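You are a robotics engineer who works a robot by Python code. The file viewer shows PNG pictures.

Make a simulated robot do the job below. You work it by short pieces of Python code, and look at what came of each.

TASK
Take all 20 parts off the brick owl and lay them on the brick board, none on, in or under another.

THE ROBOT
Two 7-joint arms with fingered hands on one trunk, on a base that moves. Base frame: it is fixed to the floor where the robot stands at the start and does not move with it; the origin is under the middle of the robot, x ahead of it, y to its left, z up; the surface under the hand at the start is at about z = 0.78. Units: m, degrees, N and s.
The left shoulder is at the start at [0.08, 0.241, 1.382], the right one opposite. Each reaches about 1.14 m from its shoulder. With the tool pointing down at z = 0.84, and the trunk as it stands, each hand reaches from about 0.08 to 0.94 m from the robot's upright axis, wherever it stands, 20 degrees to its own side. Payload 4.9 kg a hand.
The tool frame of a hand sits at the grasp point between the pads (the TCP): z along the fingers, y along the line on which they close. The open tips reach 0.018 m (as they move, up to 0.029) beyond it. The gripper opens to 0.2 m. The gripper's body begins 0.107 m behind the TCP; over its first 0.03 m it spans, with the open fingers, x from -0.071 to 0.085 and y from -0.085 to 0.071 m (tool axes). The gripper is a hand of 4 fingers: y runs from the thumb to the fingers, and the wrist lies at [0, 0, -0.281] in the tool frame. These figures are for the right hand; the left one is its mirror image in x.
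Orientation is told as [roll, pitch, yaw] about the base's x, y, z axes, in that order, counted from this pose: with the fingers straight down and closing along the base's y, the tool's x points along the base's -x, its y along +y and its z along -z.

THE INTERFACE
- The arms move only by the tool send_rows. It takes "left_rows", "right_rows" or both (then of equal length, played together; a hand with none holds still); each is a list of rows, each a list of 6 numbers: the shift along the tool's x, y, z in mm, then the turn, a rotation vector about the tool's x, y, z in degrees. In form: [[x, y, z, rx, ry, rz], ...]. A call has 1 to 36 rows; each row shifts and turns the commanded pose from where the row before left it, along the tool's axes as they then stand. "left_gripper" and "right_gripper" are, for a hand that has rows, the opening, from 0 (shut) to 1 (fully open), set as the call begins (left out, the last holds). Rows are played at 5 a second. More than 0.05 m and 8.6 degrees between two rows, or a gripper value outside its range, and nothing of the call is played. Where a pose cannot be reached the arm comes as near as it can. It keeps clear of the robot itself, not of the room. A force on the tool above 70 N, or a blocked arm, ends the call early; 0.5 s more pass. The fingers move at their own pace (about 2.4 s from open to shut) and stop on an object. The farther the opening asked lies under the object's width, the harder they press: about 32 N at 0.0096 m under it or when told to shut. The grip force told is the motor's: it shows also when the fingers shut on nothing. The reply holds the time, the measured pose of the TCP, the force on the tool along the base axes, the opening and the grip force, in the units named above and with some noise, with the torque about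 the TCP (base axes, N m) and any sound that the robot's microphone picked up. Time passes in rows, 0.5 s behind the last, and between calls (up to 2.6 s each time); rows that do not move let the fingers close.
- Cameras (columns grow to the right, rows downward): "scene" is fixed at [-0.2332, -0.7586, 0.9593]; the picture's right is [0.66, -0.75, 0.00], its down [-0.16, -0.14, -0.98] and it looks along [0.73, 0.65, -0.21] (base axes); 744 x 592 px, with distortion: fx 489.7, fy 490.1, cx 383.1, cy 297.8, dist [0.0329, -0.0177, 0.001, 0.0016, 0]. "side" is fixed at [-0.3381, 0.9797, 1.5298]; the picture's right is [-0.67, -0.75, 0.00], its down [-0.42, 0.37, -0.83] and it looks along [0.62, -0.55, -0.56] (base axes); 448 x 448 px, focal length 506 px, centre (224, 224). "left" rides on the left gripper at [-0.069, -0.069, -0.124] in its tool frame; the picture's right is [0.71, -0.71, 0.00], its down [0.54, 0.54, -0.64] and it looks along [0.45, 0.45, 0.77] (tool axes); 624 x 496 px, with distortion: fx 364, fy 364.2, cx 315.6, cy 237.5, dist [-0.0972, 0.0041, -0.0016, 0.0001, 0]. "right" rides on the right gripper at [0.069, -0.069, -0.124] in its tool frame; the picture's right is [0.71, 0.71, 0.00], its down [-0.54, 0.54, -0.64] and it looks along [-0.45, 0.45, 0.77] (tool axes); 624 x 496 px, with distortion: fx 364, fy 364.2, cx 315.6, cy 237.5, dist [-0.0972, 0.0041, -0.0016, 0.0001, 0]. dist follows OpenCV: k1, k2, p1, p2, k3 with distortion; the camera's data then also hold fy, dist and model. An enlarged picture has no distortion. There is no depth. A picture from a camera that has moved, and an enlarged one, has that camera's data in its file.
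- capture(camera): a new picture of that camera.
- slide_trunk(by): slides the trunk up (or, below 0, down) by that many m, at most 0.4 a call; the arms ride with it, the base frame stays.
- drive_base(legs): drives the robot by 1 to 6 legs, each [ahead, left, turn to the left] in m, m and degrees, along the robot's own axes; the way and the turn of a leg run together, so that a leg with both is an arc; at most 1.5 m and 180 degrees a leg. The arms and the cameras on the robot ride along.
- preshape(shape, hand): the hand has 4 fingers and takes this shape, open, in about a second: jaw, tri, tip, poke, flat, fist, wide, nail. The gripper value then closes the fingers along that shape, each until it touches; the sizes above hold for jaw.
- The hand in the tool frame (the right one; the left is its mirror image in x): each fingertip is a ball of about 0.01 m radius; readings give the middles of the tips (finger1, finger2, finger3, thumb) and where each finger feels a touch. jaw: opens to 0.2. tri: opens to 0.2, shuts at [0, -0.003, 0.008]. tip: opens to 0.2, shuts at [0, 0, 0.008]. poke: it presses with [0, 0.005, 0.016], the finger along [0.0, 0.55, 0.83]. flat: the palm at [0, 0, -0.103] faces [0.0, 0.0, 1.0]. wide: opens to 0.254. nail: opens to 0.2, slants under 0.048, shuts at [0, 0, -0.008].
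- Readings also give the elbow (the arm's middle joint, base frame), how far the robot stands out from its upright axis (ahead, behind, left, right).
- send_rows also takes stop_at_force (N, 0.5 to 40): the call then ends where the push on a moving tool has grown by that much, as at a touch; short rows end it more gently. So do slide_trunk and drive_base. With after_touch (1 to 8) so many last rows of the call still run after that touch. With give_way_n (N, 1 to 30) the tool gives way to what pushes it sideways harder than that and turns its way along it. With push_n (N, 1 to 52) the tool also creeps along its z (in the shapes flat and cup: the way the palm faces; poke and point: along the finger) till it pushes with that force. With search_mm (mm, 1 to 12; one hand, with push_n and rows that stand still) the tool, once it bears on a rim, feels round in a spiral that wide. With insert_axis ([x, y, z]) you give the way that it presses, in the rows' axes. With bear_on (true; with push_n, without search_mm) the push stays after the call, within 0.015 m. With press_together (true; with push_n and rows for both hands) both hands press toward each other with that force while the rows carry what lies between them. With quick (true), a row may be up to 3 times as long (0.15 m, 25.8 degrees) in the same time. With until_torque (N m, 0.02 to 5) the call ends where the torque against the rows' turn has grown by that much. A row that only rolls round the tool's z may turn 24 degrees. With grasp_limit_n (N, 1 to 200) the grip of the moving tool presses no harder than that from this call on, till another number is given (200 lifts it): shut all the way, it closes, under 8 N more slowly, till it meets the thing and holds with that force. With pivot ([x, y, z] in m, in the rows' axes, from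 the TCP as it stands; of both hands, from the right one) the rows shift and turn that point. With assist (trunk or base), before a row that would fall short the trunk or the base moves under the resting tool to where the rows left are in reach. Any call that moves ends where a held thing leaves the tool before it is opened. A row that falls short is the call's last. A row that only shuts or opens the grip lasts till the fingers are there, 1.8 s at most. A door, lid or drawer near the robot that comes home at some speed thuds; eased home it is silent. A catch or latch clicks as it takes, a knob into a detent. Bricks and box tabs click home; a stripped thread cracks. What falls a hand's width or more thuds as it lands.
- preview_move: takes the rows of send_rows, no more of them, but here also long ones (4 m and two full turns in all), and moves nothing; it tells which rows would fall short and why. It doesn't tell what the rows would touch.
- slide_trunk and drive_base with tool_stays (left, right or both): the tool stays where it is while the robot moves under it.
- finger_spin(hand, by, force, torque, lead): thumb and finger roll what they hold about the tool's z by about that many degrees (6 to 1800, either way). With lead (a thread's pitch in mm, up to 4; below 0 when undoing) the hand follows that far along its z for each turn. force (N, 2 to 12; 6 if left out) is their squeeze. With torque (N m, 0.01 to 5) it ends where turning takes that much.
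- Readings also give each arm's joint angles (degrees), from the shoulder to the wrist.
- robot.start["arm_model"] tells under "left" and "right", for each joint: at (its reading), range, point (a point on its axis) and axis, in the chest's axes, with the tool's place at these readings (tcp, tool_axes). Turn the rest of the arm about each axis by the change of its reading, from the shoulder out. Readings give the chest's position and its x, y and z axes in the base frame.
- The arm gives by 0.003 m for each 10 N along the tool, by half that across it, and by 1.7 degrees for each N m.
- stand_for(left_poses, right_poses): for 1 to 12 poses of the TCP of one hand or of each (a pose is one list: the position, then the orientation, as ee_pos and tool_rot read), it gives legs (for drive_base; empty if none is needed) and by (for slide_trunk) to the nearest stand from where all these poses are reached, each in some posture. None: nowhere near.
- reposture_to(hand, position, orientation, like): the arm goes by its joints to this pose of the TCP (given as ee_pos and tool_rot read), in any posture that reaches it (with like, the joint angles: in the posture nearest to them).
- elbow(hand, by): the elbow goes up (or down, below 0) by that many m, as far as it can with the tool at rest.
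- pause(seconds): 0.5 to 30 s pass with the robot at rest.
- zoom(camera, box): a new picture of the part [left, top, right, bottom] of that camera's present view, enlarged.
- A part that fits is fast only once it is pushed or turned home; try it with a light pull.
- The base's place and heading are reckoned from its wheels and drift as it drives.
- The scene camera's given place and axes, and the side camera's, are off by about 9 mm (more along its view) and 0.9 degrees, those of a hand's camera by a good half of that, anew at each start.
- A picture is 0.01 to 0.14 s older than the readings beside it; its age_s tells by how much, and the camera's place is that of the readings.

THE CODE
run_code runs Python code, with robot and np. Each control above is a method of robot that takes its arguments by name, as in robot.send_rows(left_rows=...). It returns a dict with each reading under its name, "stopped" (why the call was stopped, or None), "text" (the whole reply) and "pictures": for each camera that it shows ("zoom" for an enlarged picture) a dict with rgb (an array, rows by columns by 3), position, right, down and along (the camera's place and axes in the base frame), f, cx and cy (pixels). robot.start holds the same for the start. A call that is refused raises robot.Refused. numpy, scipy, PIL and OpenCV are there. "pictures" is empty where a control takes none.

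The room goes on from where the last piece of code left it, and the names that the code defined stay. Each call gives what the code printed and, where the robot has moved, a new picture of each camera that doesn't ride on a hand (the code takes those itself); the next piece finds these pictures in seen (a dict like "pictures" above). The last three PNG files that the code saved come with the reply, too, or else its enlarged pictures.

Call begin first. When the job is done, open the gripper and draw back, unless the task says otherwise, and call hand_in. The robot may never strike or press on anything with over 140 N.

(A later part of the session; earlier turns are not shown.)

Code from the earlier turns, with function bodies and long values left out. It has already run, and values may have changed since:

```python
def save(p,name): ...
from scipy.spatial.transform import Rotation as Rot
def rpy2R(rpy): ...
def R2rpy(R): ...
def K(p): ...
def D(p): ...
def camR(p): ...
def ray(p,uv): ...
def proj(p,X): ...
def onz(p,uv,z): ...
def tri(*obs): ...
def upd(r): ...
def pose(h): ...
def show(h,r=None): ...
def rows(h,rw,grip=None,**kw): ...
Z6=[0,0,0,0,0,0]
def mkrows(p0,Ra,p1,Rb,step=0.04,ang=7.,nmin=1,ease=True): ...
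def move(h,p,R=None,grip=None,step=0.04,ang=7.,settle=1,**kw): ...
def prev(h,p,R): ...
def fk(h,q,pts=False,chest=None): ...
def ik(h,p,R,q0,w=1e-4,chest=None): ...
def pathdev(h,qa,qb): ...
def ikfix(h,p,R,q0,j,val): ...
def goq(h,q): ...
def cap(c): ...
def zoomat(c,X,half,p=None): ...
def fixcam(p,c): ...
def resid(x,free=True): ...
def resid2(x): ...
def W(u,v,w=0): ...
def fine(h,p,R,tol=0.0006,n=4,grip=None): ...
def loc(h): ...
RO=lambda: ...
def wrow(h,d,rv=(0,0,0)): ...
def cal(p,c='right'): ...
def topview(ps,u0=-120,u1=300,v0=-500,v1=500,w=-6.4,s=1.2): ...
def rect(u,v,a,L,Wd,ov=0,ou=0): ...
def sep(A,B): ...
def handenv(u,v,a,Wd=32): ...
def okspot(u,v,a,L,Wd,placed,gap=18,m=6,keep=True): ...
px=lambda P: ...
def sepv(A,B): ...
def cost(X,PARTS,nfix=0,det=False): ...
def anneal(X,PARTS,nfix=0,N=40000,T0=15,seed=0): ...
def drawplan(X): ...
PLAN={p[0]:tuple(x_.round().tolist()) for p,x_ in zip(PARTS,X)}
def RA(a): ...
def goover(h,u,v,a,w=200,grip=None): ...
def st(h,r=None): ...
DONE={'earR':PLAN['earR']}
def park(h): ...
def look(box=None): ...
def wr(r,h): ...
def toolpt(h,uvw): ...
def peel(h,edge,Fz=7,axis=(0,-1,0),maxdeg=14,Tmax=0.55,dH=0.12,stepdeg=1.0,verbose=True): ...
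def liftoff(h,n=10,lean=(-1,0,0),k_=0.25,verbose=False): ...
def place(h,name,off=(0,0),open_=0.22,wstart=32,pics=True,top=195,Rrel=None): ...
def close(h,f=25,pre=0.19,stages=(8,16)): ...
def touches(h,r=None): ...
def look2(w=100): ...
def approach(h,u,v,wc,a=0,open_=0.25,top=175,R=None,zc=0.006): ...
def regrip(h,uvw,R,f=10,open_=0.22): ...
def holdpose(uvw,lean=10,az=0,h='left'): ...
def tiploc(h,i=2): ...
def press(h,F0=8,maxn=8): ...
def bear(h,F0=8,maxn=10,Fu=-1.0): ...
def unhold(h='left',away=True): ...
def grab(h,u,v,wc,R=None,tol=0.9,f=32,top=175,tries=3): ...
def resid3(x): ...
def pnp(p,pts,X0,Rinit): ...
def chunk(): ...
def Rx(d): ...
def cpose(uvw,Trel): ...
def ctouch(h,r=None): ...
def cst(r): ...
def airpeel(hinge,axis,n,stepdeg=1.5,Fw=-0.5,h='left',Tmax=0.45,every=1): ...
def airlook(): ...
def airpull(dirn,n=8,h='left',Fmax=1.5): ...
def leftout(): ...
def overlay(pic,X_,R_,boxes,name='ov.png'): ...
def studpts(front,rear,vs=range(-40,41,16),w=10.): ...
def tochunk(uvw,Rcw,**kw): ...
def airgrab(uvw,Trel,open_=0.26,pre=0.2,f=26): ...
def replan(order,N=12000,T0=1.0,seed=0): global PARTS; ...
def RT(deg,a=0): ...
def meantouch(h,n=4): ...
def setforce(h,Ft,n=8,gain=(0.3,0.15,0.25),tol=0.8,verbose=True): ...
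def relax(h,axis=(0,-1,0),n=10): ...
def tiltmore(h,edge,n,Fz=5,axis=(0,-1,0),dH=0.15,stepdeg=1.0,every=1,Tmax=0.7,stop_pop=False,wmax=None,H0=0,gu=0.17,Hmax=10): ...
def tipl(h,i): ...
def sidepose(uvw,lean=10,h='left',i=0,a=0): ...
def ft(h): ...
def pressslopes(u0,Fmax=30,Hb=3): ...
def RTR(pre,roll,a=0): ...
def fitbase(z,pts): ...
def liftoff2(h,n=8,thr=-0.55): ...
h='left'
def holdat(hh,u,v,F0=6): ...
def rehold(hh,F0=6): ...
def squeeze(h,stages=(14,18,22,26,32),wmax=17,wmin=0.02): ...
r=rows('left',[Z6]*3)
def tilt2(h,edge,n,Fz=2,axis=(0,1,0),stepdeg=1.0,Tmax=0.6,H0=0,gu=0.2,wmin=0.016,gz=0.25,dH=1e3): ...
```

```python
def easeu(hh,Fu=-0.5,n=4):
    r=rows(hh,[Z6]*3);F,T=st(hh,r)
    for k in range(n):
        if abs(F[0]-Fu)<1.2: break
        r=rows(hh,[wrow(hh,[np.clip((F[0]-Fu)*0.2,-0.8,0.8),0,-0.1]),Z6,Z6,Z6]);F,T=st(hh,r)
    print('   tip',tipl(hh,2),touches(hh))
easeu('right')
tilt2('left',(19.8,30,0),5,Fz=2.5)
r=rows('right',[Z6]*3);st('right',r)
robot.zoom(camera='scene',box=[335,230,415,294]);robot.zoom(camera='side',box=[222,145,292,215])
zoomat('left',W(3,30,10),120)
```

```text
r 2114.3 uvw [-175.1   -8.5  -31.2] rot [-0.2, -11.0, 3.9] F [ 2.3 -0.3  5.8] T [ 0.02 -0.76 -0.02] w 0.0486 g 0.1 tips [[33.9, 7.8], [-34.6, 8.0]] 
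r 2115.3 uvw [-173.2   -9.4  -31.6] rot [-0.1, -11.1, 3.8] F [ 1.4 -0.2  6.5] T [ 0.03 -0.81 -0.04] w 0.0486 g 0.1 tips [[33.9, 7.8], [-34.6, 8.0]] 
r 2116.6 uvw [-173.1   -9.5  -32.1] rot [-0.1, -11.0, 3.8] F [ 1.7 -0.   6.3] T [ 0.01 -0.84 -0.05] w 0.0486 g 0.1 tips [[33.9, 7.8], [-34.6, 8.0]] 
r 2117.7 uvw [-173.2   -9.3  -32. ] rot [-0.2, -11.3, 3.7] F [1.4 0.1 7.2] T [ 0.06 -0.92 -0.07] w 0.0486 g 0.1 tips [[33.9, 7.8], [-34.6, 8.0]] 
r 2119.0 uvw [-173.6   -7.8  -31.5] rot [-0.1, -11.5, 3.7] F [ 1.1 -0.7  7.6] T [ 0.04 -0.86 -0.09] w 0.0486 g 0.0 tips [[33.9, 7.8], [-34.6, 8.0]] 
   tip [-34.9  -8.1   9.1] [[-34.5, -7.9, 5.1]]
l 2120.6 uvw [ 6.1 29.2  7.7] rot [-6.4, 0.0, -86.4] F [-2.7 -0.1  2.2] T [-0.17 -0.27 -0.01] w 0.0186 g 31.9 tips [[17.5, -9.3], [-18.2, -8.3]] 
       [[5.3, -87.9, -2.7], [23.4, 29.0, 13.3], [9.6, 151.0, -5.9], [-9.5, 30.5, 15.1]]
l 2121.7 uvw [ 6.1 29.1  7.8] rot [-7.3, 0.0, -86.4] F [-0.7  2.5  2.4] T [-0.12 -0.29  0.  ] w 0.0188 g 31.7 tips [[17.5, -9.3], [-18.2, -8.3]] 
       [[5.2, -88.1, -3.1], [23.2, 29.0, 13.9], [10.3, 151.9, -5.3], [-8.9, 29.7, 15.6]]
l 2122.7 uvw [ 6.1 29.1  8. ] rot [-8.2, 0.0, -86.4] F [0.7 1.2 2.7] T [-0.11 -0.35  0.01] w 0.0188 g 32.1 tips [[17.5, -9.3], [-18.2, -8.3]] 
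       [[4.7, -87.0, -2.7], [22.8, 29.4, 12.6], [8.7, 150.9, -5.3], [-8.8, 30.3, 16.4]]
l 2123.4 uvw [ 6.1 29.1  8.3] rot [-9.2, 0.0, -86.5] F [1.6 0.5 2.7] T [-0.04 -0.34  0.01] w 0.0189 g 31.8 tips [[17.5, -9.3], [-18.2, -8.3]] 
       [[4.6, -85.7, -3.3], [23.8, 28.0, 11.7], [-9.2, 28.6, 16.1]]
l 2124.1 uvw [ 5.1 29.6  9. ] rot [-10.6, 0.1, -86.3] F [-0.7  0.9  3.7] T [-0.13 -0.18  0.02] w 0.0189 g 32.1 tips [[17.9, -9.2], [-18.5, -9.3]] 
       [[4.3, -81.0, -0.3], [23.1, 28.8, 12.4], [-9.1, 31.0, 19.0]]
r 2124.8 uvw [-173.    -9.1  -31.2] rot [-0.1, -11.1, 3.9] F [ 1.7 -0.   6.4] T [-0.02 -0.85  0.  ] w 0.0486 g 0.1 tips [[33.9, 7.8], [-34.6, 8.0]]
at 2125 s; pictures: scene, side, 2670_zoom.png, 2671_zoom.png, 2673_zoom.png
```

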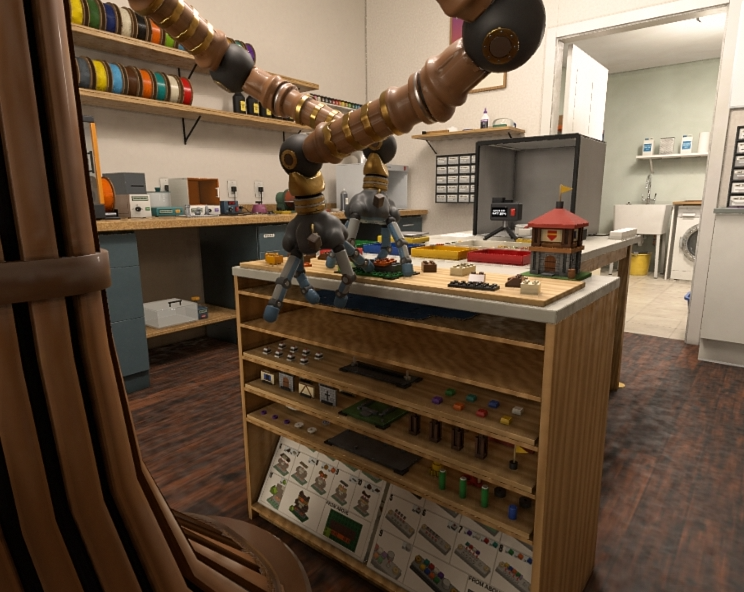

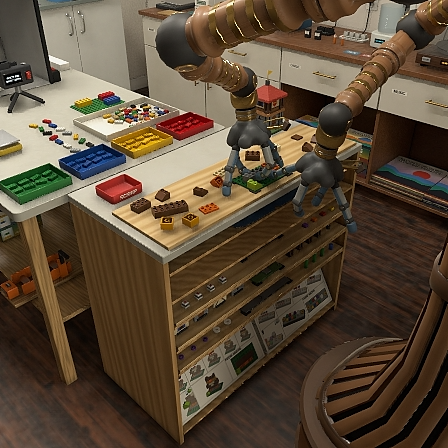

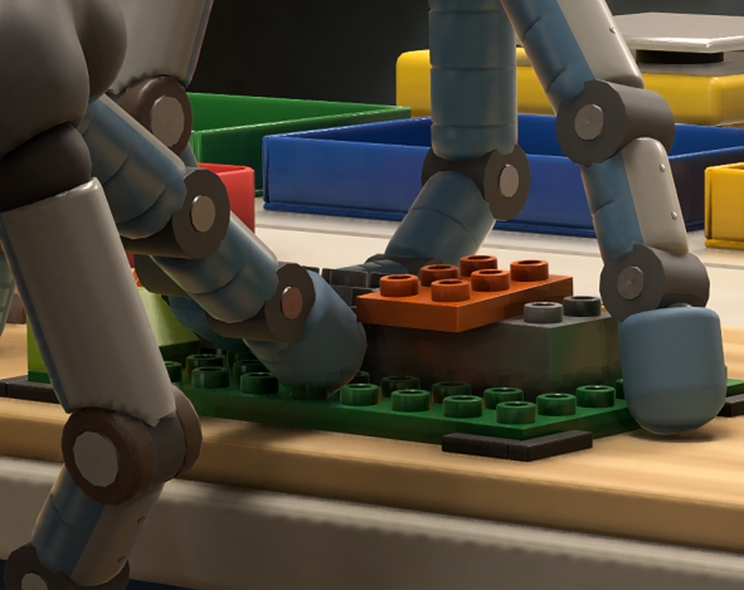

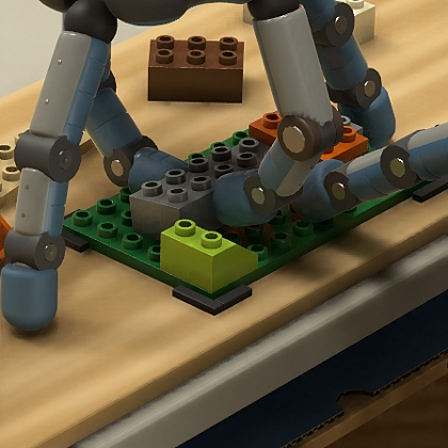

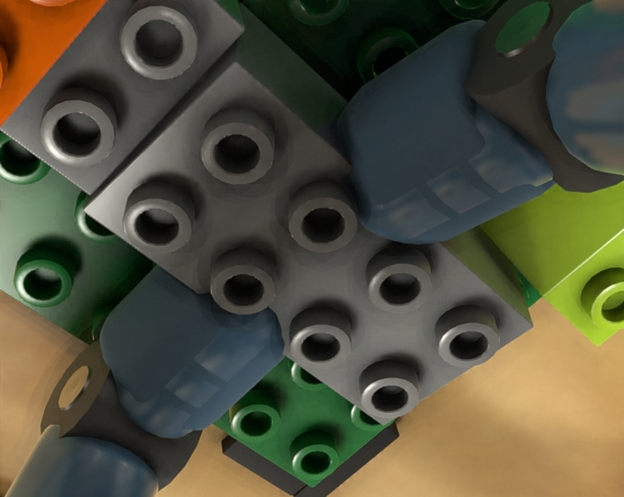

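```python
tilt2('left',(19.8,30,0),8,Fz=1.5,stepdeg=1.2)
r=rows('right',[Z6]*3);st('right',r)
robot.zoom(camera='scene',box=[335,230,415,294]);robot.zoom(camera='side',box=[222,145,292,215])
zoomat('left',W(3,30,10),120)
```

```text
l 2126.4 uvw [ 5.5 29.9 10.1] rot [-11.9, 0.0, -86.3] F [ 1.1 -0.6  2.4] T [-0.09 -0.21  0.04] w 0.019 g 32.0 tips [[17.9, -9.2], [-18.5, -9.3]] 
       [[4.2, -81.4, 0.9], [24.0, 28.9, 12.4], [-7.7, 30.7, 21.6]]
l 2127.1 uvw [ 6.  30.  11.1] rot [-12.9, 0.0, -86.3] F [-0.3 -1.2  2.1] T [-0.08 -0.21  0.01] w 0.019 g 31.9 tips [[18.6, -9.0], [-18.5, -9.3]] 
       [[4.5, -81.1, 2.0], [24.9, 29.1, 12.7], [-7.1, 30.4, 21.6]]
l 2127.8 uvw [ 6.1 30.  11.5] rot [-13.9, 0.1, -86.2] F [-0.2 -2.   3.9] T [-0.07 -0.29  0.03] w 0.019 g 32.4 tips [[18.6, -9.0], [-18.5, -9.3]] 
       [[4.6, -81.1, 1.2], [26.8, 28.6, 13.1], [-6.6, 30.0, 21.5]]
l 2128.5 uvw [ 7.1 28.8 12. ] rot [-15.4, 0.0, -86.1] F [ 0.5 -1.6  3.5] T [ 0.   -0.14  0.01] w 0.019 g 31.6 tips [[18.9, -7.9], [-17.7, -10.2]] 
       [[6.5, -82.0, 1.0], [25.7, 28.9, 12.5], [-4.5, 29.8, 23.1]]
l 2129.6 uvw [ 6.6 29.2 14.1] rot [-16.5, 0.2, -86.5] F [ 0.9 -0.3  5.1] T [-0.03 -0.22  0.05] w 0.0192 g 31.4 tips [[19.3, -7.9], [-17.7, -10.2]] 
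       [[4.3, -82.4, 2.1], [26.9, 28.9, 14.7], [-4.9, 29.0, 26.1]]
l 2130.3 uvw [ 7.1 29.6 13.2] rot [-17.9, 0.3, -86.4] F [-0.4  0.3  2.1] T [-0.07 -0.09  0.02] w 0.0192 g 31.9 tips [[19.3, -7.9], [-17.7, -10.2]] 
       [[5.0, -81.8, 1.6], [24.7, 28.9, 14.0], [-3.5, 30.6, 25.5]]
l 2131.4 uvw [ 7.8 29.2 15.1] rot [-19.2, 0.1, -86.3] F [-0.7  0.9  3.5] T [ 0.   -0.13  0.04] w 0.0192 g 31.8 tips [[19.3, -7.9], [-17.7, -10.2]] 
       [[27.5, 29.3, 16.1], [-3.9, 28.7, 28.4]]
l 2132.2 uvw [ 7.8 29.7 15.6] rot [-20.1, -0.2, -86.4] F [0.7 0.5 3.8] T [-0.03 -0.14  0.02] w 0.0193 g 31.7 tips [[19.3, -8.2], [-17.7, -10.2]] 
       [[26.6, 29.1, 16.1], [-3.2, 29.5, 28.6]]
r 2132.9 uvw [-173.    -9.2  -31.2] rot [-0.1, -11.2, 3.9] F [1.3 0.  6.6] T [ 0.02 -0.89 -0.09] w 0.0486 g 0.0 tips [[33.9, 7.8], [-34.6, 8.0]]
at 2133 s; pictures: scene, side, 2685_zoom.png, 2686_zoom.png, 2688_zoom.png
```

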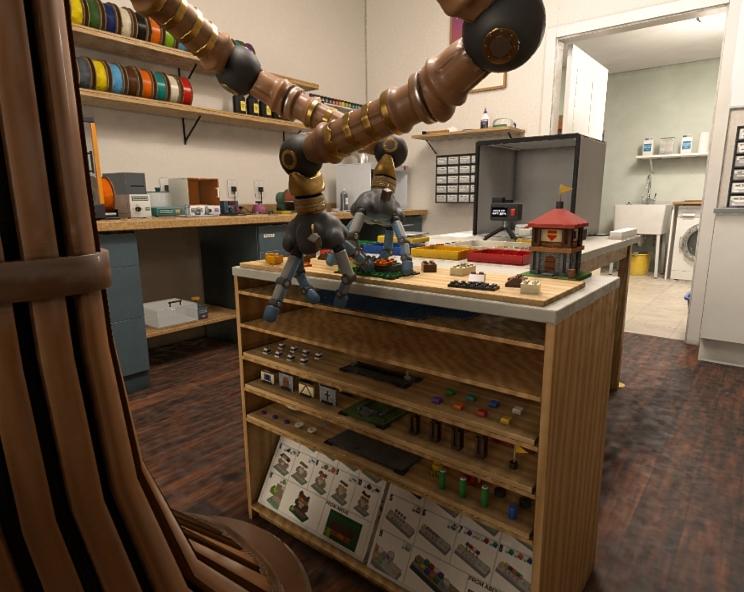

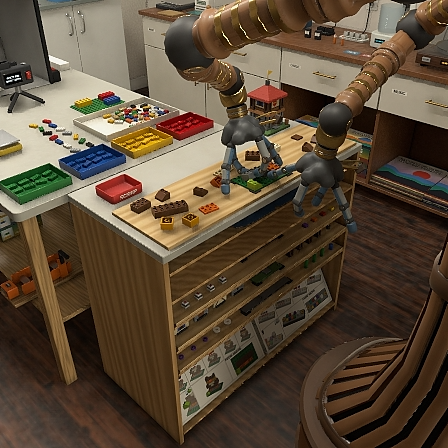

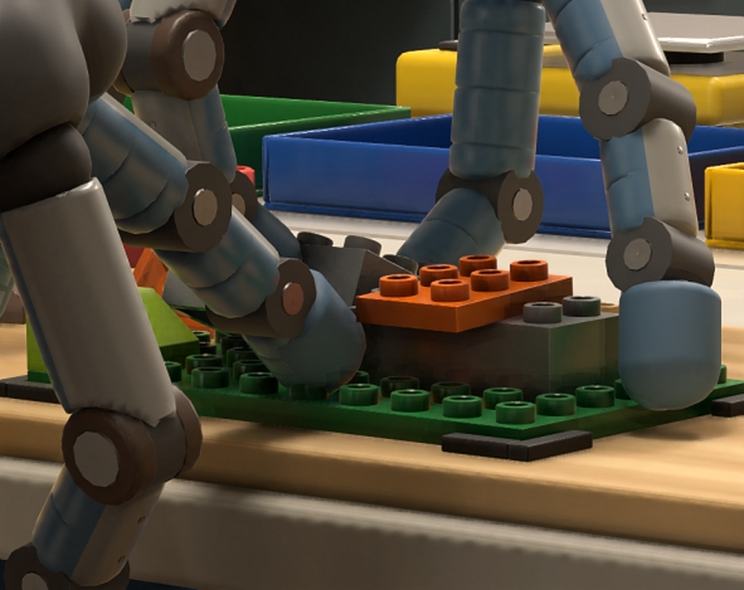

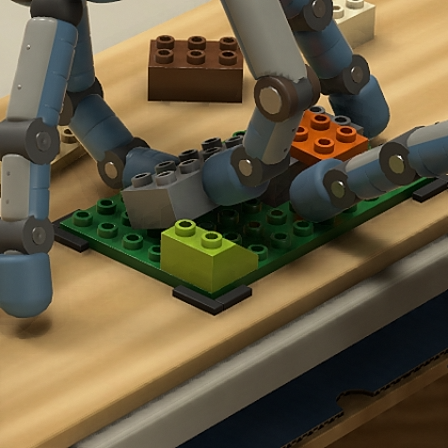

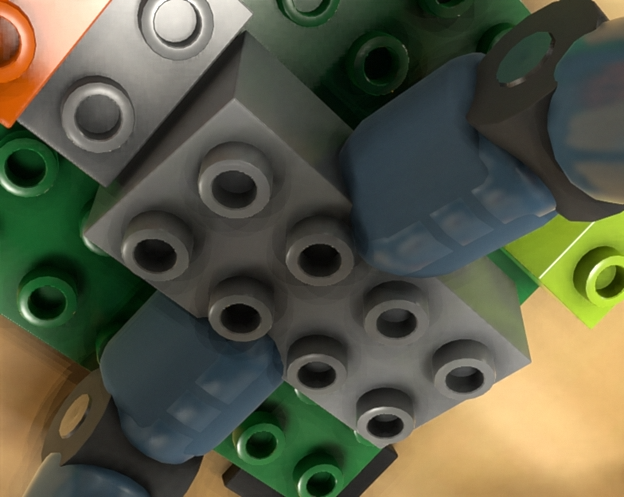

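```python
tilt2('left',(19.8,30,0),5,Fz=-0.5,stepdeg=1.2)
r=rows('right',[Z6]*3);st('right',r)
r=rows('left',[Z6]*4);st('left',r)
robot.zoom(camera='scene',box=[335,230,415,294]);robot.zoom(camera='side',box=[222,145,292,215])
zoomat('left',W(3,30,10),120)
```

```text
l 2134.7 uvw [ 8.  29.4 16.4] rot [-21.4, 0.1, -86.1] F [0.9 1.3 1.9] T [ 0.03 -0.07  0.03] w 0.0192 g 31.7 tips [[19.0, -8.5], [-17.7, -10.2]] 
       [[28.6, 28.8, 16.9], [-2.7, 29.0, 30.3]]
l 2135.4 uvw [ 9.1 30.7 17.3] rot [-22.8, 0.2, -86.7] F [-0.   1.   1.4] T [ 0.01 -0.02  0.  ] w 0.0192 g 31.8 tips [[18.4, -8.8], [-18.9, -9.7]] 
       [[28.3, 31.2, 18.2], [-2.2, 31.0, 31.6]]
l 2136.1 uvw [ 8.3 30.  17.1] rot [-23.9, -0.1, -86.7] F [0.9 0.5 0.5] T [-0.01 -0.07  0.04] w 0.0192 g 32.4 tips [[18.4, -8.8], [-18.9, -9.7]] 
       [[27.6, 29.3, 17.0], [-1.9, 30.0, 32.1]]
l 2136.9 uvw [10.7 28.7 18.3] rot [-25.1, 0.3, -86.7] F [-0.1  1.   2.8] T [ 0.   -0.09  0.03] w 0.0196 g 32.0 tips [[16.8, -9.2], [-18.9, -9.7]] 
       [[30.3, 28.7, 18.0], [-0.4, 28.7, 32.3]]
l 2137.7 uvw [10.8 30.7 17.2] rot [-26.2, 0.0, -86.6] F [0.8 0.5 1.3] T [-0.   -0.03  0.05] w 0.0195 g 32.3 tips [[16.8, -9.2], [-18.9, -9.7]] 
       [[29.3, 30.2, 16.7], [0.1, 30.6, 31.3]]
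r 2138.4 uvw [-173.2   -9.1  -31.1] rot [-0.2, -11.2, 3.9] F [ 0.8 -0.3  7.4] T [-0.01 -0.91  0.01] w 0.0486 g 0.1 tips [[33.9, 7.8], [-34.6, 8.0]] 
l 2139.3 uvw [10.7 31.  17.2] rot [-26.2, 0.0, -86.6] F [0.9 1.2 1.2] T [ 0.01 -0.07  0.06] w 0.0188 g 31.9 tips [[18.3, -9.2], [-19.1, -7.6]]
at 2139 s; pictures: scene, side, 2698_zoom.png, 2699_zoom.png, 2701_zoom.png
```

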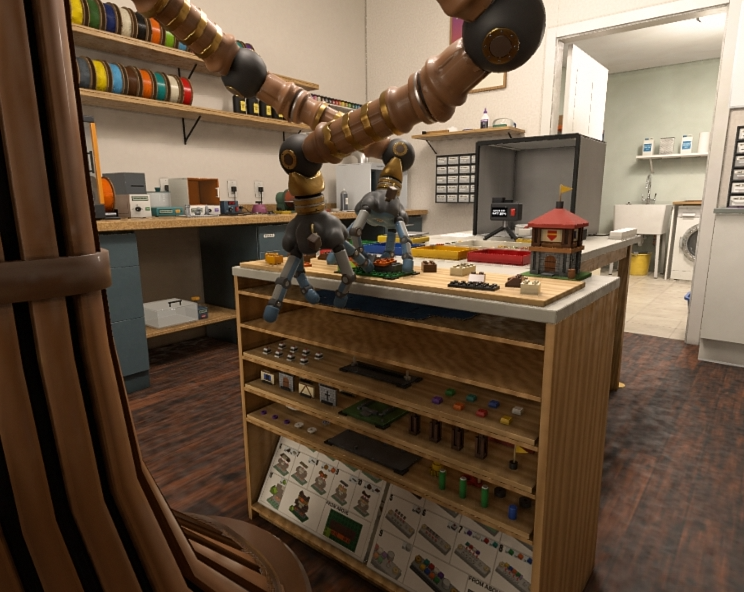

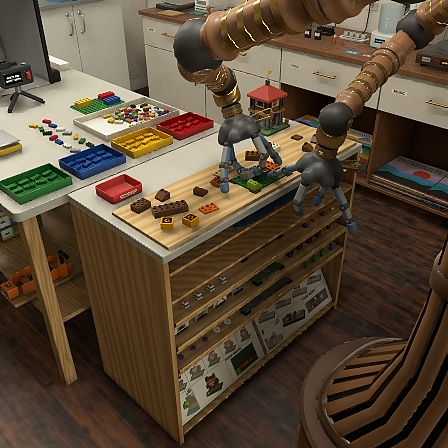

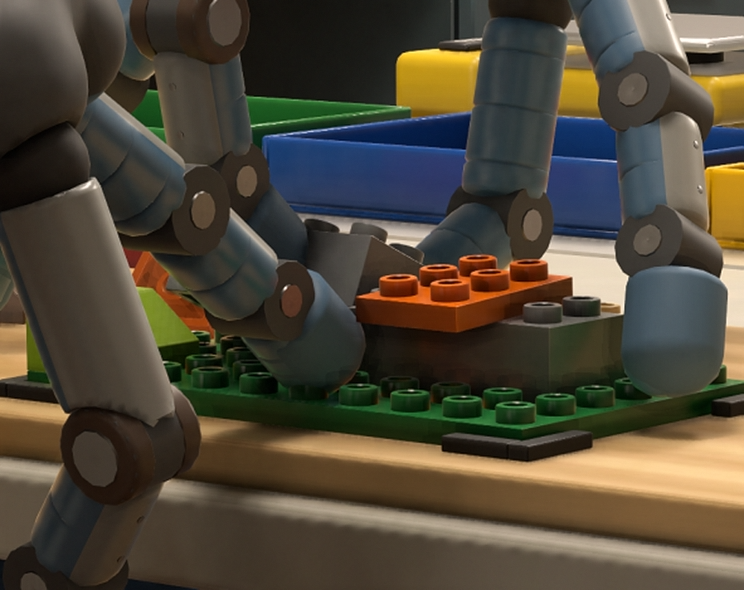

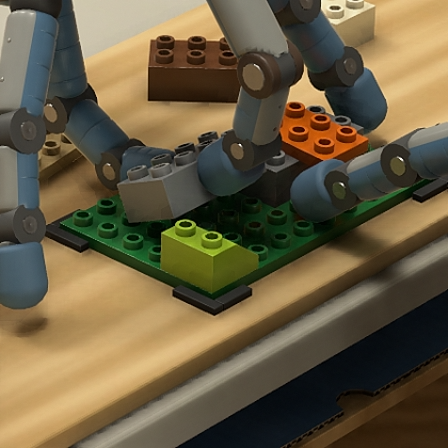

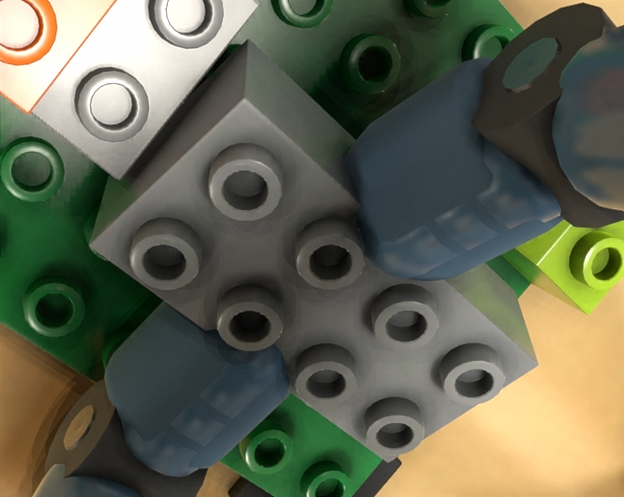

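```python
h='left'
for k in range(8):
    r=rows(h,[wrow(h,[0.3,0.25,1.6])]+[Z6]*3);F,T=st(h,r)
    if F[2]<-2.5 or r['stopped']: break
print(touches(h))
robot.zoom(camera='scene',box=[335,230,415,294]);robot.zoom(camera='side',box=[222,145,292,215])
zoomat('left',W(3,30,20),120)
```

```text
l 2140.2 uvw [10.4 31.1 19. ] rot [-26.3, 0.1, -86.7] F [-0.3 -0.  -0.1] T [-0.02  0.04  0.03] w 0.0188 g 31.8 tips [[18.5, -8.5], [-19.1, -7.6]] 
l 2141.5 uvw [10.8 31.4 21.3] rot [-26.3, 0.1, -86.7] F [ 0.2 -0.2 -0.2] T [-0.   -0.03  0.  ] w 0.0193 g 32.1 tips [[18.0, -8.8], [-19.1, -7.6]] 
l 2142.8 uvw [ 9.5 30.9 22.7] rot [-26.3, 0.1, -86.7] F [0.2 0.1 0. ] T [-0.01  0.01  0.  ] w 0.0191 g 32.1 tips [[18.3, -8.5], [-19.1, -7.6]] 
l 2143.7 uvw [10.5 30.4 25.4] rot [-26.3, 0.1, -86.7] F [0.1 0.1 0.2] T [ 0.02 -0.   -0.03] w 0.0191 g 32.1 tips [[18.4, -9.3], [-19.1, -7.6]] 
l 2144.6 uvw [11.6 31.5 27. ] rot [-26.3, 0.1, -86.7] F [-0.   0.6  0. ] T [ 0.03 -0.   -0.01] w 0.0191 g 32.8 tips [[18.4, -9.3], [-19.1, -7.6]] 
l 2145.9 uvw [12.1 31.  28.1] rot [-26.3, 0.1, -86.7] F [-0.  -0.1 -0.2] T [-0.01  0.01  0.01] w 0.0191 g 31.7 tips [[18.4, -9.3], [-19.1, -7.6]] 
l 2146.9 uvw [11.8 31.2 30.1] rot [-26.3, 0.1, -86.7] F [ 0.1 -0.1 -0.2] T [-0.01 -0.01 -0.02] w 0.0191 g 32.1 tips [[18.4, -9.3], [-19.5, -9.4]] 
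l 2148.2 uvw [13.  33.4 29.4] rot [-26.3, 0.1, -86.7] F [ 0.2  0.1 -0.2] T [-0.   -0.01 -0.02] w 0.0191 g 31.9 tips [[17.8, -9.2], [-19.5, -9.4]] 
[[29.6, 31.8, 29.1], [2.0, 33.9, 44.1]]
at 2148 s; pictures: scene, side, 2711_zoom.png, 2712_zoom.png, 2714_zoom.png
```

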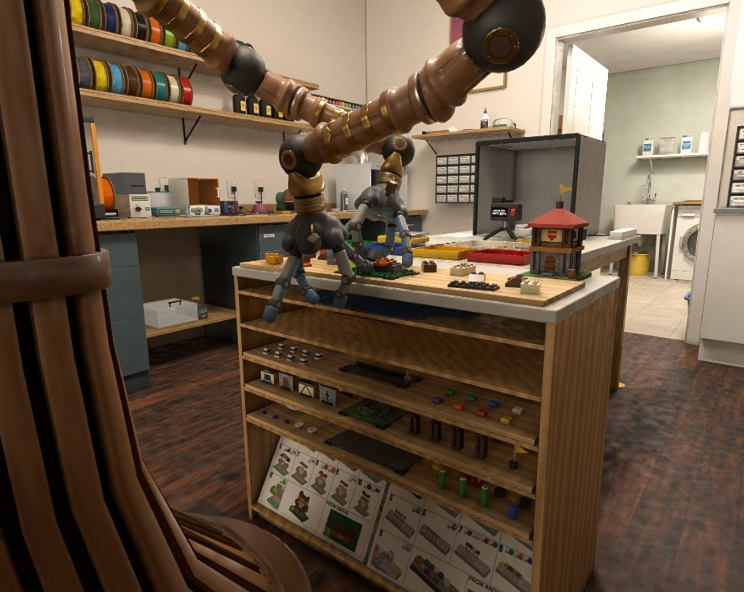

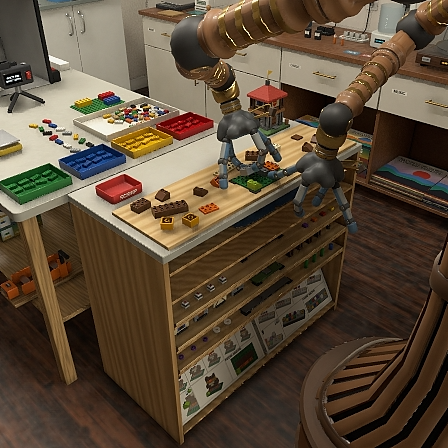

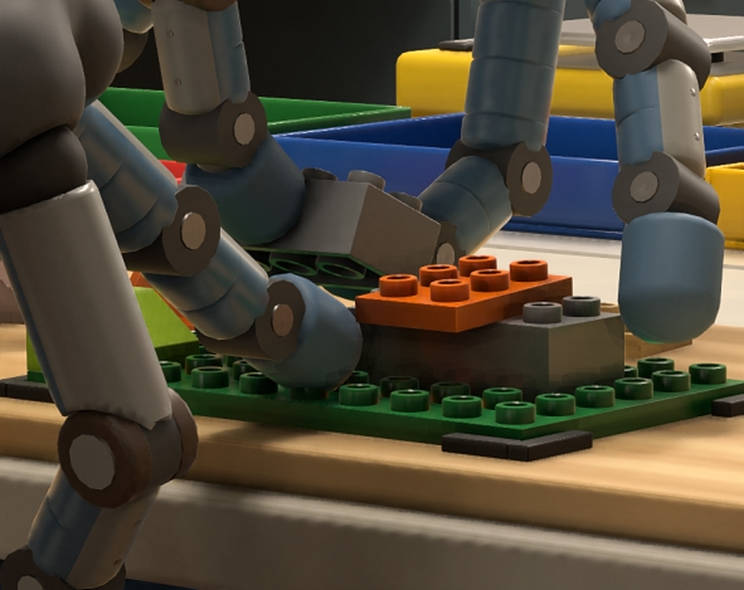

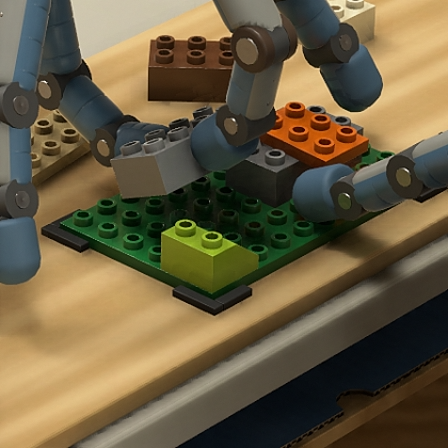

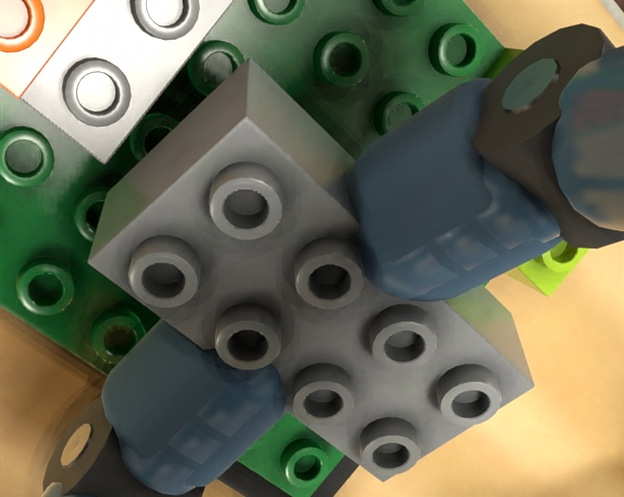

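```python
h='left'
r=rows(h,[wrow(h,[1,1,8])]*3+[wrow(h,[2,4,20])]*3+[Z6],grip=0.0,grasp_limit_n=22);st(h,r)
l=loc(h);r=move(h,W(30,70,150),RA(0),step=0.02,ang=4,settle=2);st(h,r);print(touches(h),ft(h))
print(PLAN);print(DONE)
try: drawplan()
except Exception as e: print(e)
robot.zoom(camera='side',box=[150,110,310,270])
```

```text
l 2150.1 uvw [ 20.2  46.  116.4] rot [-26.8, 0.1, -86.5] F [ 0.1  0.1 -0.2] T [-0.01  0.01  0.01] w 0.0191 g 21.7 tips [[19.2, -9.1], [-18.3, -8.5]] 
l 2152.8 uvw [ 30.2  70.3 149.9] rot [0.3, 0.2, -86.3] F [-0.1 -0.2 -0.3] T [ 0.02 -0.03  0.01] w 0.019 g 21.8 tips [[18.9, -7.8], [-18.3, -8.5]] 
[[45.8, 70.7, 157.0], [14.3, 70.0, 158.3]] [[-115.2, 0.4, 6.3], [-0.6, 18.9, -7.8], [115.4, -0.2, 5.9], [-0.3, -18.3, -8.5]]
{'earR': (32.0, -330.0, 16.0), 'earL': (66.0, 191.0, 15.0), 'tile': (99.0, -304.0, 1.0), 'black': (-31.0, -273.0, 6.0), 'ochreR': (-34.0, 321.0, 5.0), 'ochreL': (-0.0, 372.0, 46.0), 'beak': (73.0, 124.0, 12.0), 'tanplate': (125.0, 39.0, 7.0), 'slopeR': (24.0, -253.0, -70.0), 'slopeL': (128.0, 281.0, 2.0), 'tan24': (111.0, -170.0, 89.0), 'b23R': (112.0, -79.0, -50.0), 'b23L': (128.0, 358.0, 5.0), 'tan22': (-13.0, -379.0, -77.0), 'b26': (58.0, 316.0, -21.0), 'footR': (104.0, -367.0, -0.0), 'footL': (-12.0, 238.0, 81.0), 'lime': (-8, 148, -56), 'greyR': (-6.0, -144.0, 49.0), 'greyL': (126, 186, 90)}
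{'earR': (32.0, -330.0, 16.0), 'earL': (66.0, 191.0, 15.0), 'tile': (99, -304, 1), 'ochreL': (-0.0, 372.0, 46.0), 'ochreR': (-34.0, 321.0, 5.0), 'black': (-31.0, -273.0, 6.0), 'beak': (73.0, 124.0, 12.0), 'tanplate': (125.0, 39.0, 7.0), 'slopeR': (24.0, -253.0, -70.0), 'tan24': (111.0, -170.0, 89.0), 'slopeL': (128.0, 281.0, 2.0), 'b23L': (128.0, 358.0, 5.0), 'b23R': (112.0, -79.0, -50.0), 'tan22': (-13.0, -379.0, -77.0), 'b26': (58.0, 316.0, -21.0), 'footL': (-12.0, 238.0, 81.0)}
drawplan() missing 1 required positional argument: 'X'
at 2153 s; pictures: scene, side, 2718_zoom.png
```

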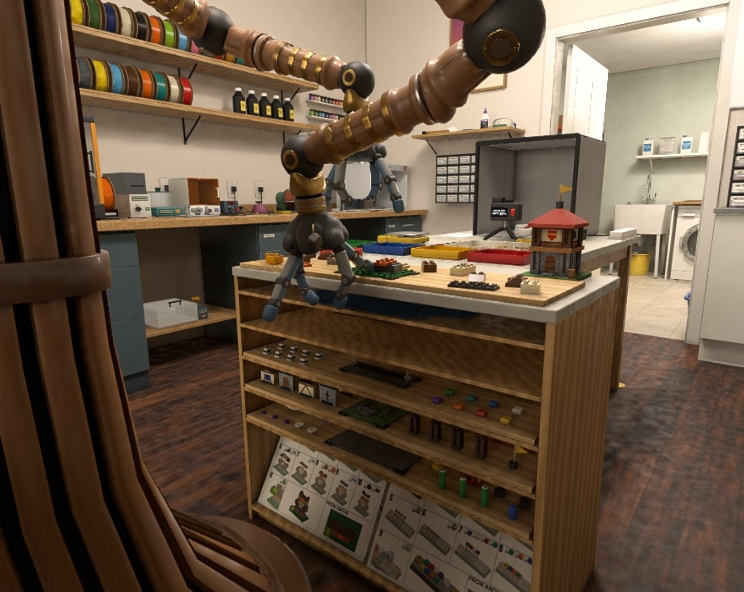

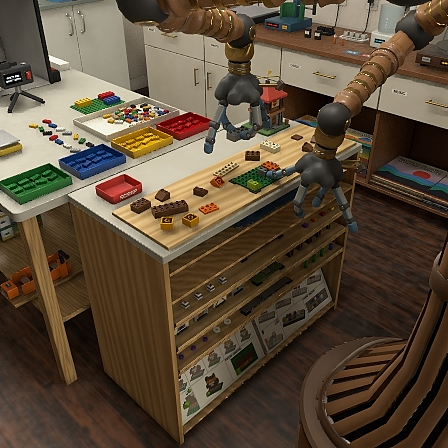

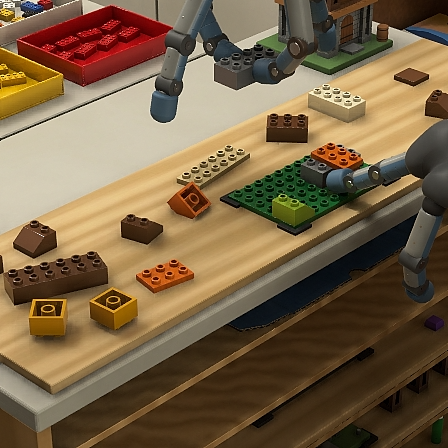

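```python
def Rw(rv): return (RO().inv()*Rot.from_rotvec(np.radians(rv))*RO()).as_matrix()
h='left';u,v=131,180;PLAN['greyL']=(u,v,90)
R=Rw([0,2.5,0])@RA(90)
print(prev(h,W(u,v,150),R).split('\n')[0])
r=move(h,W(u,v,150),R,step=0.03,ang=6,settle=1);st(h,r)
r=move(h,W(u,v,45),R,step=0.025,settle=2);st(h,r)
print([tipl(h,i) for i in range(4)])
robot.zoom(camera='side',box=[160,140,260,240]);zoomat('left',W(u,v,20),250)
```

```text
every row is in reach
l 2157.1 uvw [132.2 182.2 149. ] rot [-0.4, 2.6, 3.8] F [-1.2 -0.  -0.4] T [ 0.    0.01 -0.01] w 0.0188 g 22.0 tips [[18.9, -7.8], [-18.3, -8.5]] 
l 2159.4 uvw [130.1 182.3  43.7] rot [-0.1, 2.3, 3.7] F [-0.  -0.2 -0.3] T [ 0.03 -0.03  0.  ] w 0.0187 g 22.1 tips [[18.9, -7.8], [-18.3, -8.5]] 
[array([245. , 182.5,  32.8]), array([131.1, 201.2,  51.4]), array([ 14.6, 182.4,  42.4]), array([130.8, 164. ,  52.2])]
at 2159 s; pictures: scene, side, 2723_zoom.png, 2725_zoom.png
```

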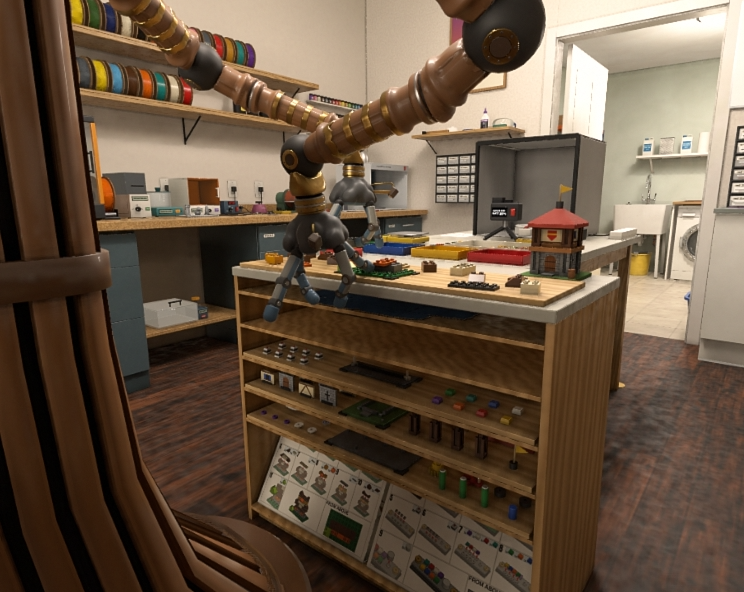

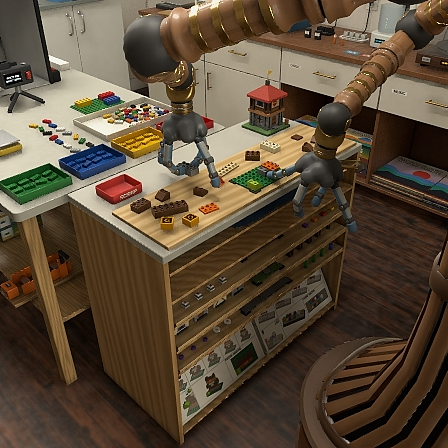

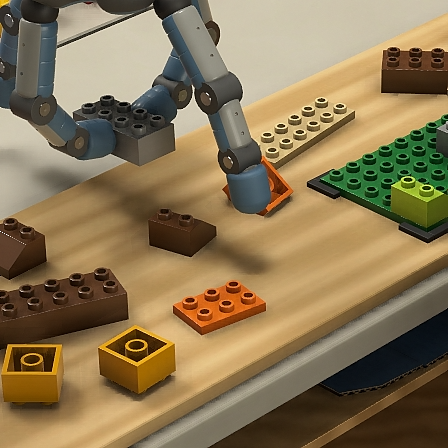

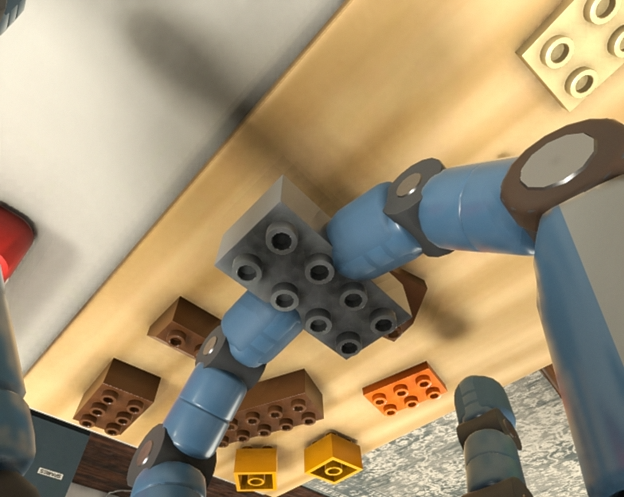

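```python
h='left';u,v=128,180;PLAN['greyL']=(u,v,90)
r=move(h,W(u,v,20),R,step=0.008,settle=2,stop_at_force=3);st(h,r)
if not r['stopped']:
    r=rows(h,[wrow(h,[0,0,-2.0])]*12,stop_at_force=2);st(h,r);print(touches(h),[tipl(h,i) for i in range(4)])
robot.zoom(camera='side',box=[150,150,220,220]);zoomat('left',W(u,v,10),170)
```

```text
l 2161.4 uvw [128.5 177.8  21.4] rot [0.3, 2.7, 4.2] F [ 0.3  0.  -0. ] T [ 0.02 -0.01  0.01] w 0.0187 g 21.5 tips [[18.9, -7.8], [-18.3, -8.5]] 
l 2164.1 uvw [128.8 178.1   3.8] rot [0.3, 2.9, 4.2] F [ 0.5 -0.   1.4] T [ 0.01  0.09 -0.02] w 0.0187 g 22.5 tips [[18.9, -7.8], [-18.3, -8.5]] ['stopped in row 11 (left hand): the force on the tool changed by as much as was asked; the commanded pose now l']
[[245.2, 178.7, -16.6], [129.2, 193.3, 10.8], [13.3, 176.7, -4.7], [129.2, 162.3, 10.8]] [array([243.5, 179.3,  -8.3]), array([129.6, 197. ,  11.7]), array([ 13.2, 177.2,   3.7]), array([129.6, 159.8,  12.2])]
at 2164 s; pictures: scene, side, 2729_zoom.png, 2731_zoom.png
```

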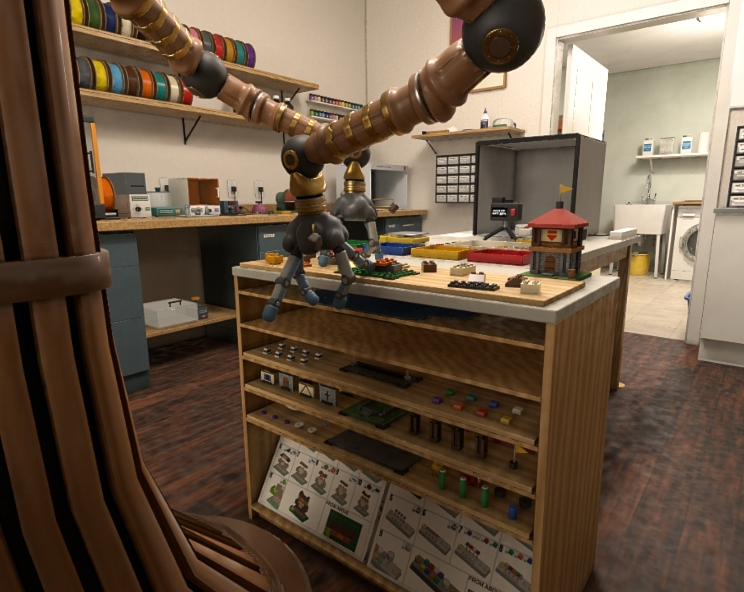

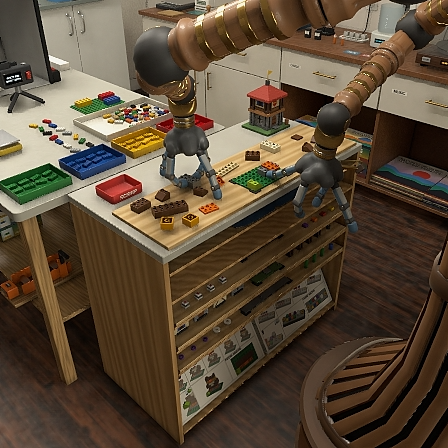

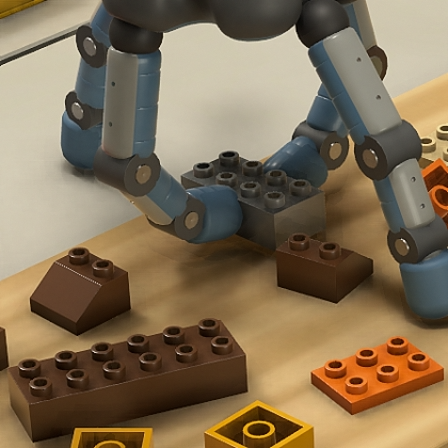

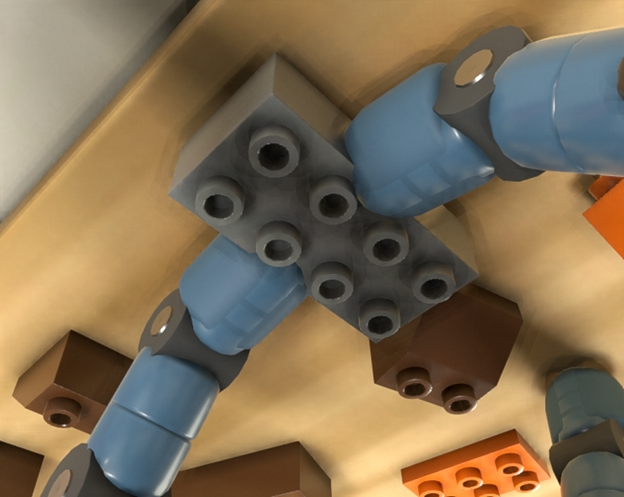

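```python
h='left'
r=rows(h,[wrow(h,[1.5,0,-1.0]),Z6,Z6]);st(h,r)
r=rows(h,[Z6]*3,grip=0.0,grasp_limit_n=8);st(h,r)
r=rows(h,[Z6]*4,grip=0.22);st(h,r);print(touches(h),ft(h))
zoomat('left',W(128,180,10),170)
r=rows(h,[wrow(h,[0,0,4])]*4+[Z6],stop_at_force=3);st(h,r)
r=rows(h,[wrow(h,[0,0,15])]*4+[Z6]);st(h,r)
DONE['greyL']=PLAN['greyL']
robot.zoom(camera='side',box=[150,150,220,220]);zoomat('left',W(128,180,10),170)
```

```text
l 2165.2 uvw [129.9 178.4   4.1] rot [0.3, 2.8, 4.2] F [-0.7  0.7  2.3] T [-0.01  0.08 -0.04] w 0.0187 g 21.6 tips [[18.9, -7.8], [-18.3, -8.5]] 
l 2166.3 uvw [129.9 178.3   4.1] rot [0.3, 2.8, 4.2] F [-1.   0.7  2.4] T [-0.01  0.04 -0.02] w 0.0193 g 8.4 tips [[19.0, -7.6], [-19.8, -7.6]] 
l 2169.6 uvw [130.5 178.5   2.9] rot [0.3, 2.7, 4.3] F [-0.3  0.7  1.5] T [ 0.02 -0.02  0.01] w 0.0423 g 0.1 tips [[30.7, -8.8], [-31.8, -8.3]] 
[[133.4, 203.6, 0.9]] [[-145.5, 0.0, -12.7], [-0.8, 30.7, -8.8], [146.6, 1.0, -13.2], [0.2, -31.8, -8.3]]
l 2171.1 uvw [129.  178.2  17.9] rot [0.3, 2.7, 4.2] F [ 0.   0.4 -0.3] T [ 0.01  0.01 -0.01] w 0.0435 g 0.1 tips [[31.8, -7.7], [-31.8, -8.3]] 
l 2172.6 uvw [129.  177.3  78.9] rot [0.3, 2.7, 4.2] F [ 0.7 -1.   1.1] T [-0.04 -0.02 -0.01] w 0.0425 g 0.0 tips [[31.8, -7.1], [-31.8, -8.3]]
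at 2173 s; pictures: scene, side, 2737_zoom.png, 2740_zoom.png, 2742_zoom.png
```

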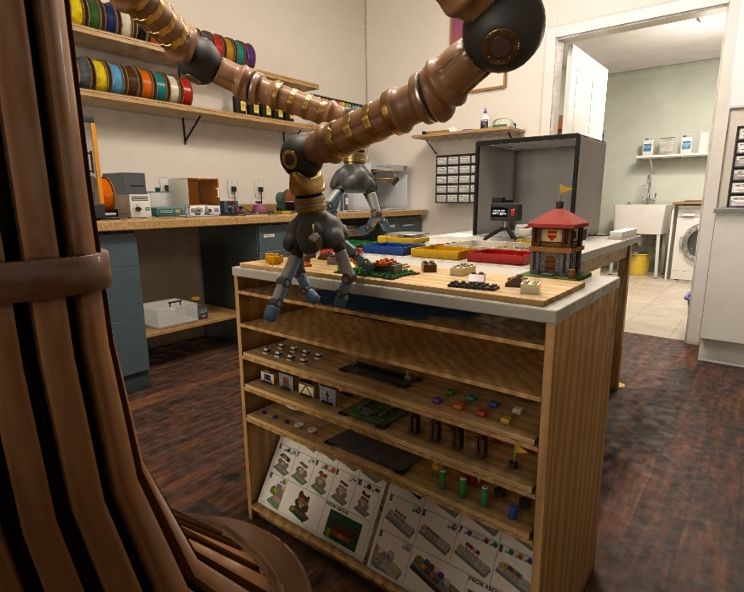

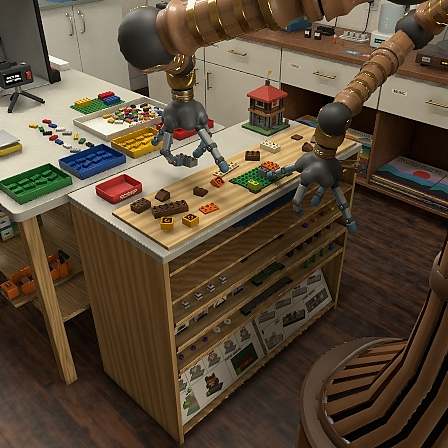

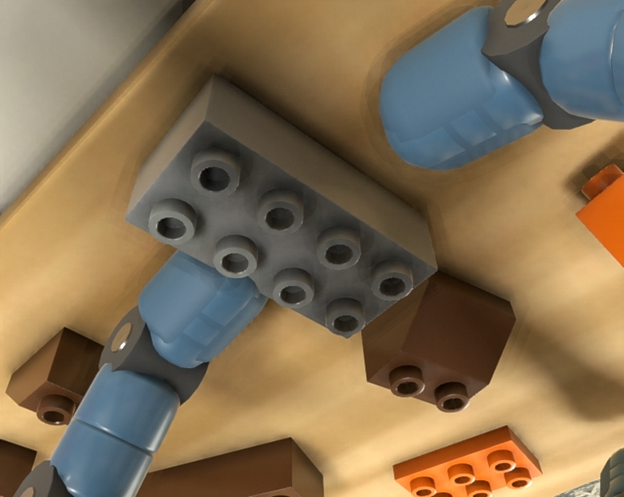

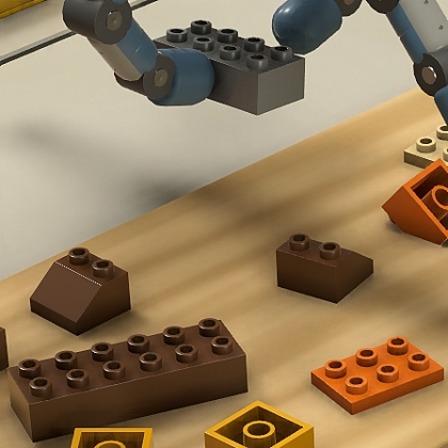

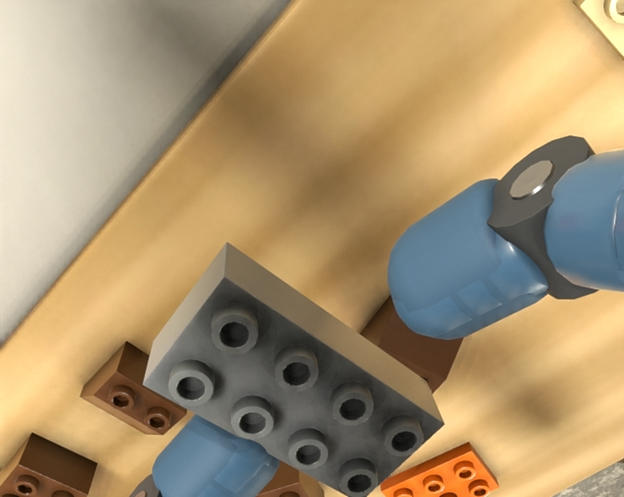

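```python
h='left';del DONE['greyL']
r=rows(h,[wrow(h,[0,0,-6])]*9+[Z6]);st(h,r)
r=rows(h,[wrow(h,[0,0,-2.0])]*14,stop_at_force=1.5);st(h,r);print(touches(h),[tipl(h,i) for i in range(4)])
robot.zoom(camera='side',box=[150,150,220,220]);zoomat('left',W(128,190,10),120)
```

```text
l 2174.8 uvw [128.1 178.3  24.9] rot [0.3, 2.8, 4.2] F [ 1.4 -0.9  1.1] T [ 0.02 -0.02 -0.02] w 0.0436 g 0.1 tips [[32.1, -8.1], [-31.8, -8.3]] 
l 2177.9 uvw [129.8 177.5   1.7] rot [0.3, 2.7, 4.3] F [-1.  -0.2  1.4] T [-0.   -0.05  0.03] w 0.0425 g 0.1 tips [[30.9, -7.9], [-31.8, -8.3]] ['stopped in row 13 (left hand): the force on the tool changed by as much as was asked; the commanded pose now l']
[[132.3, 202.8, -0.1]] [array([275.8, 178.7,   7.5]), array([129.7, 208.4,   9.8]), array([-16. , 177.2,  21.8]), array([130.3, 145.7,   9.8])]
at 2178 s; pictures: scene, side, 2746_zoom.png, 2748_zoom.png
```

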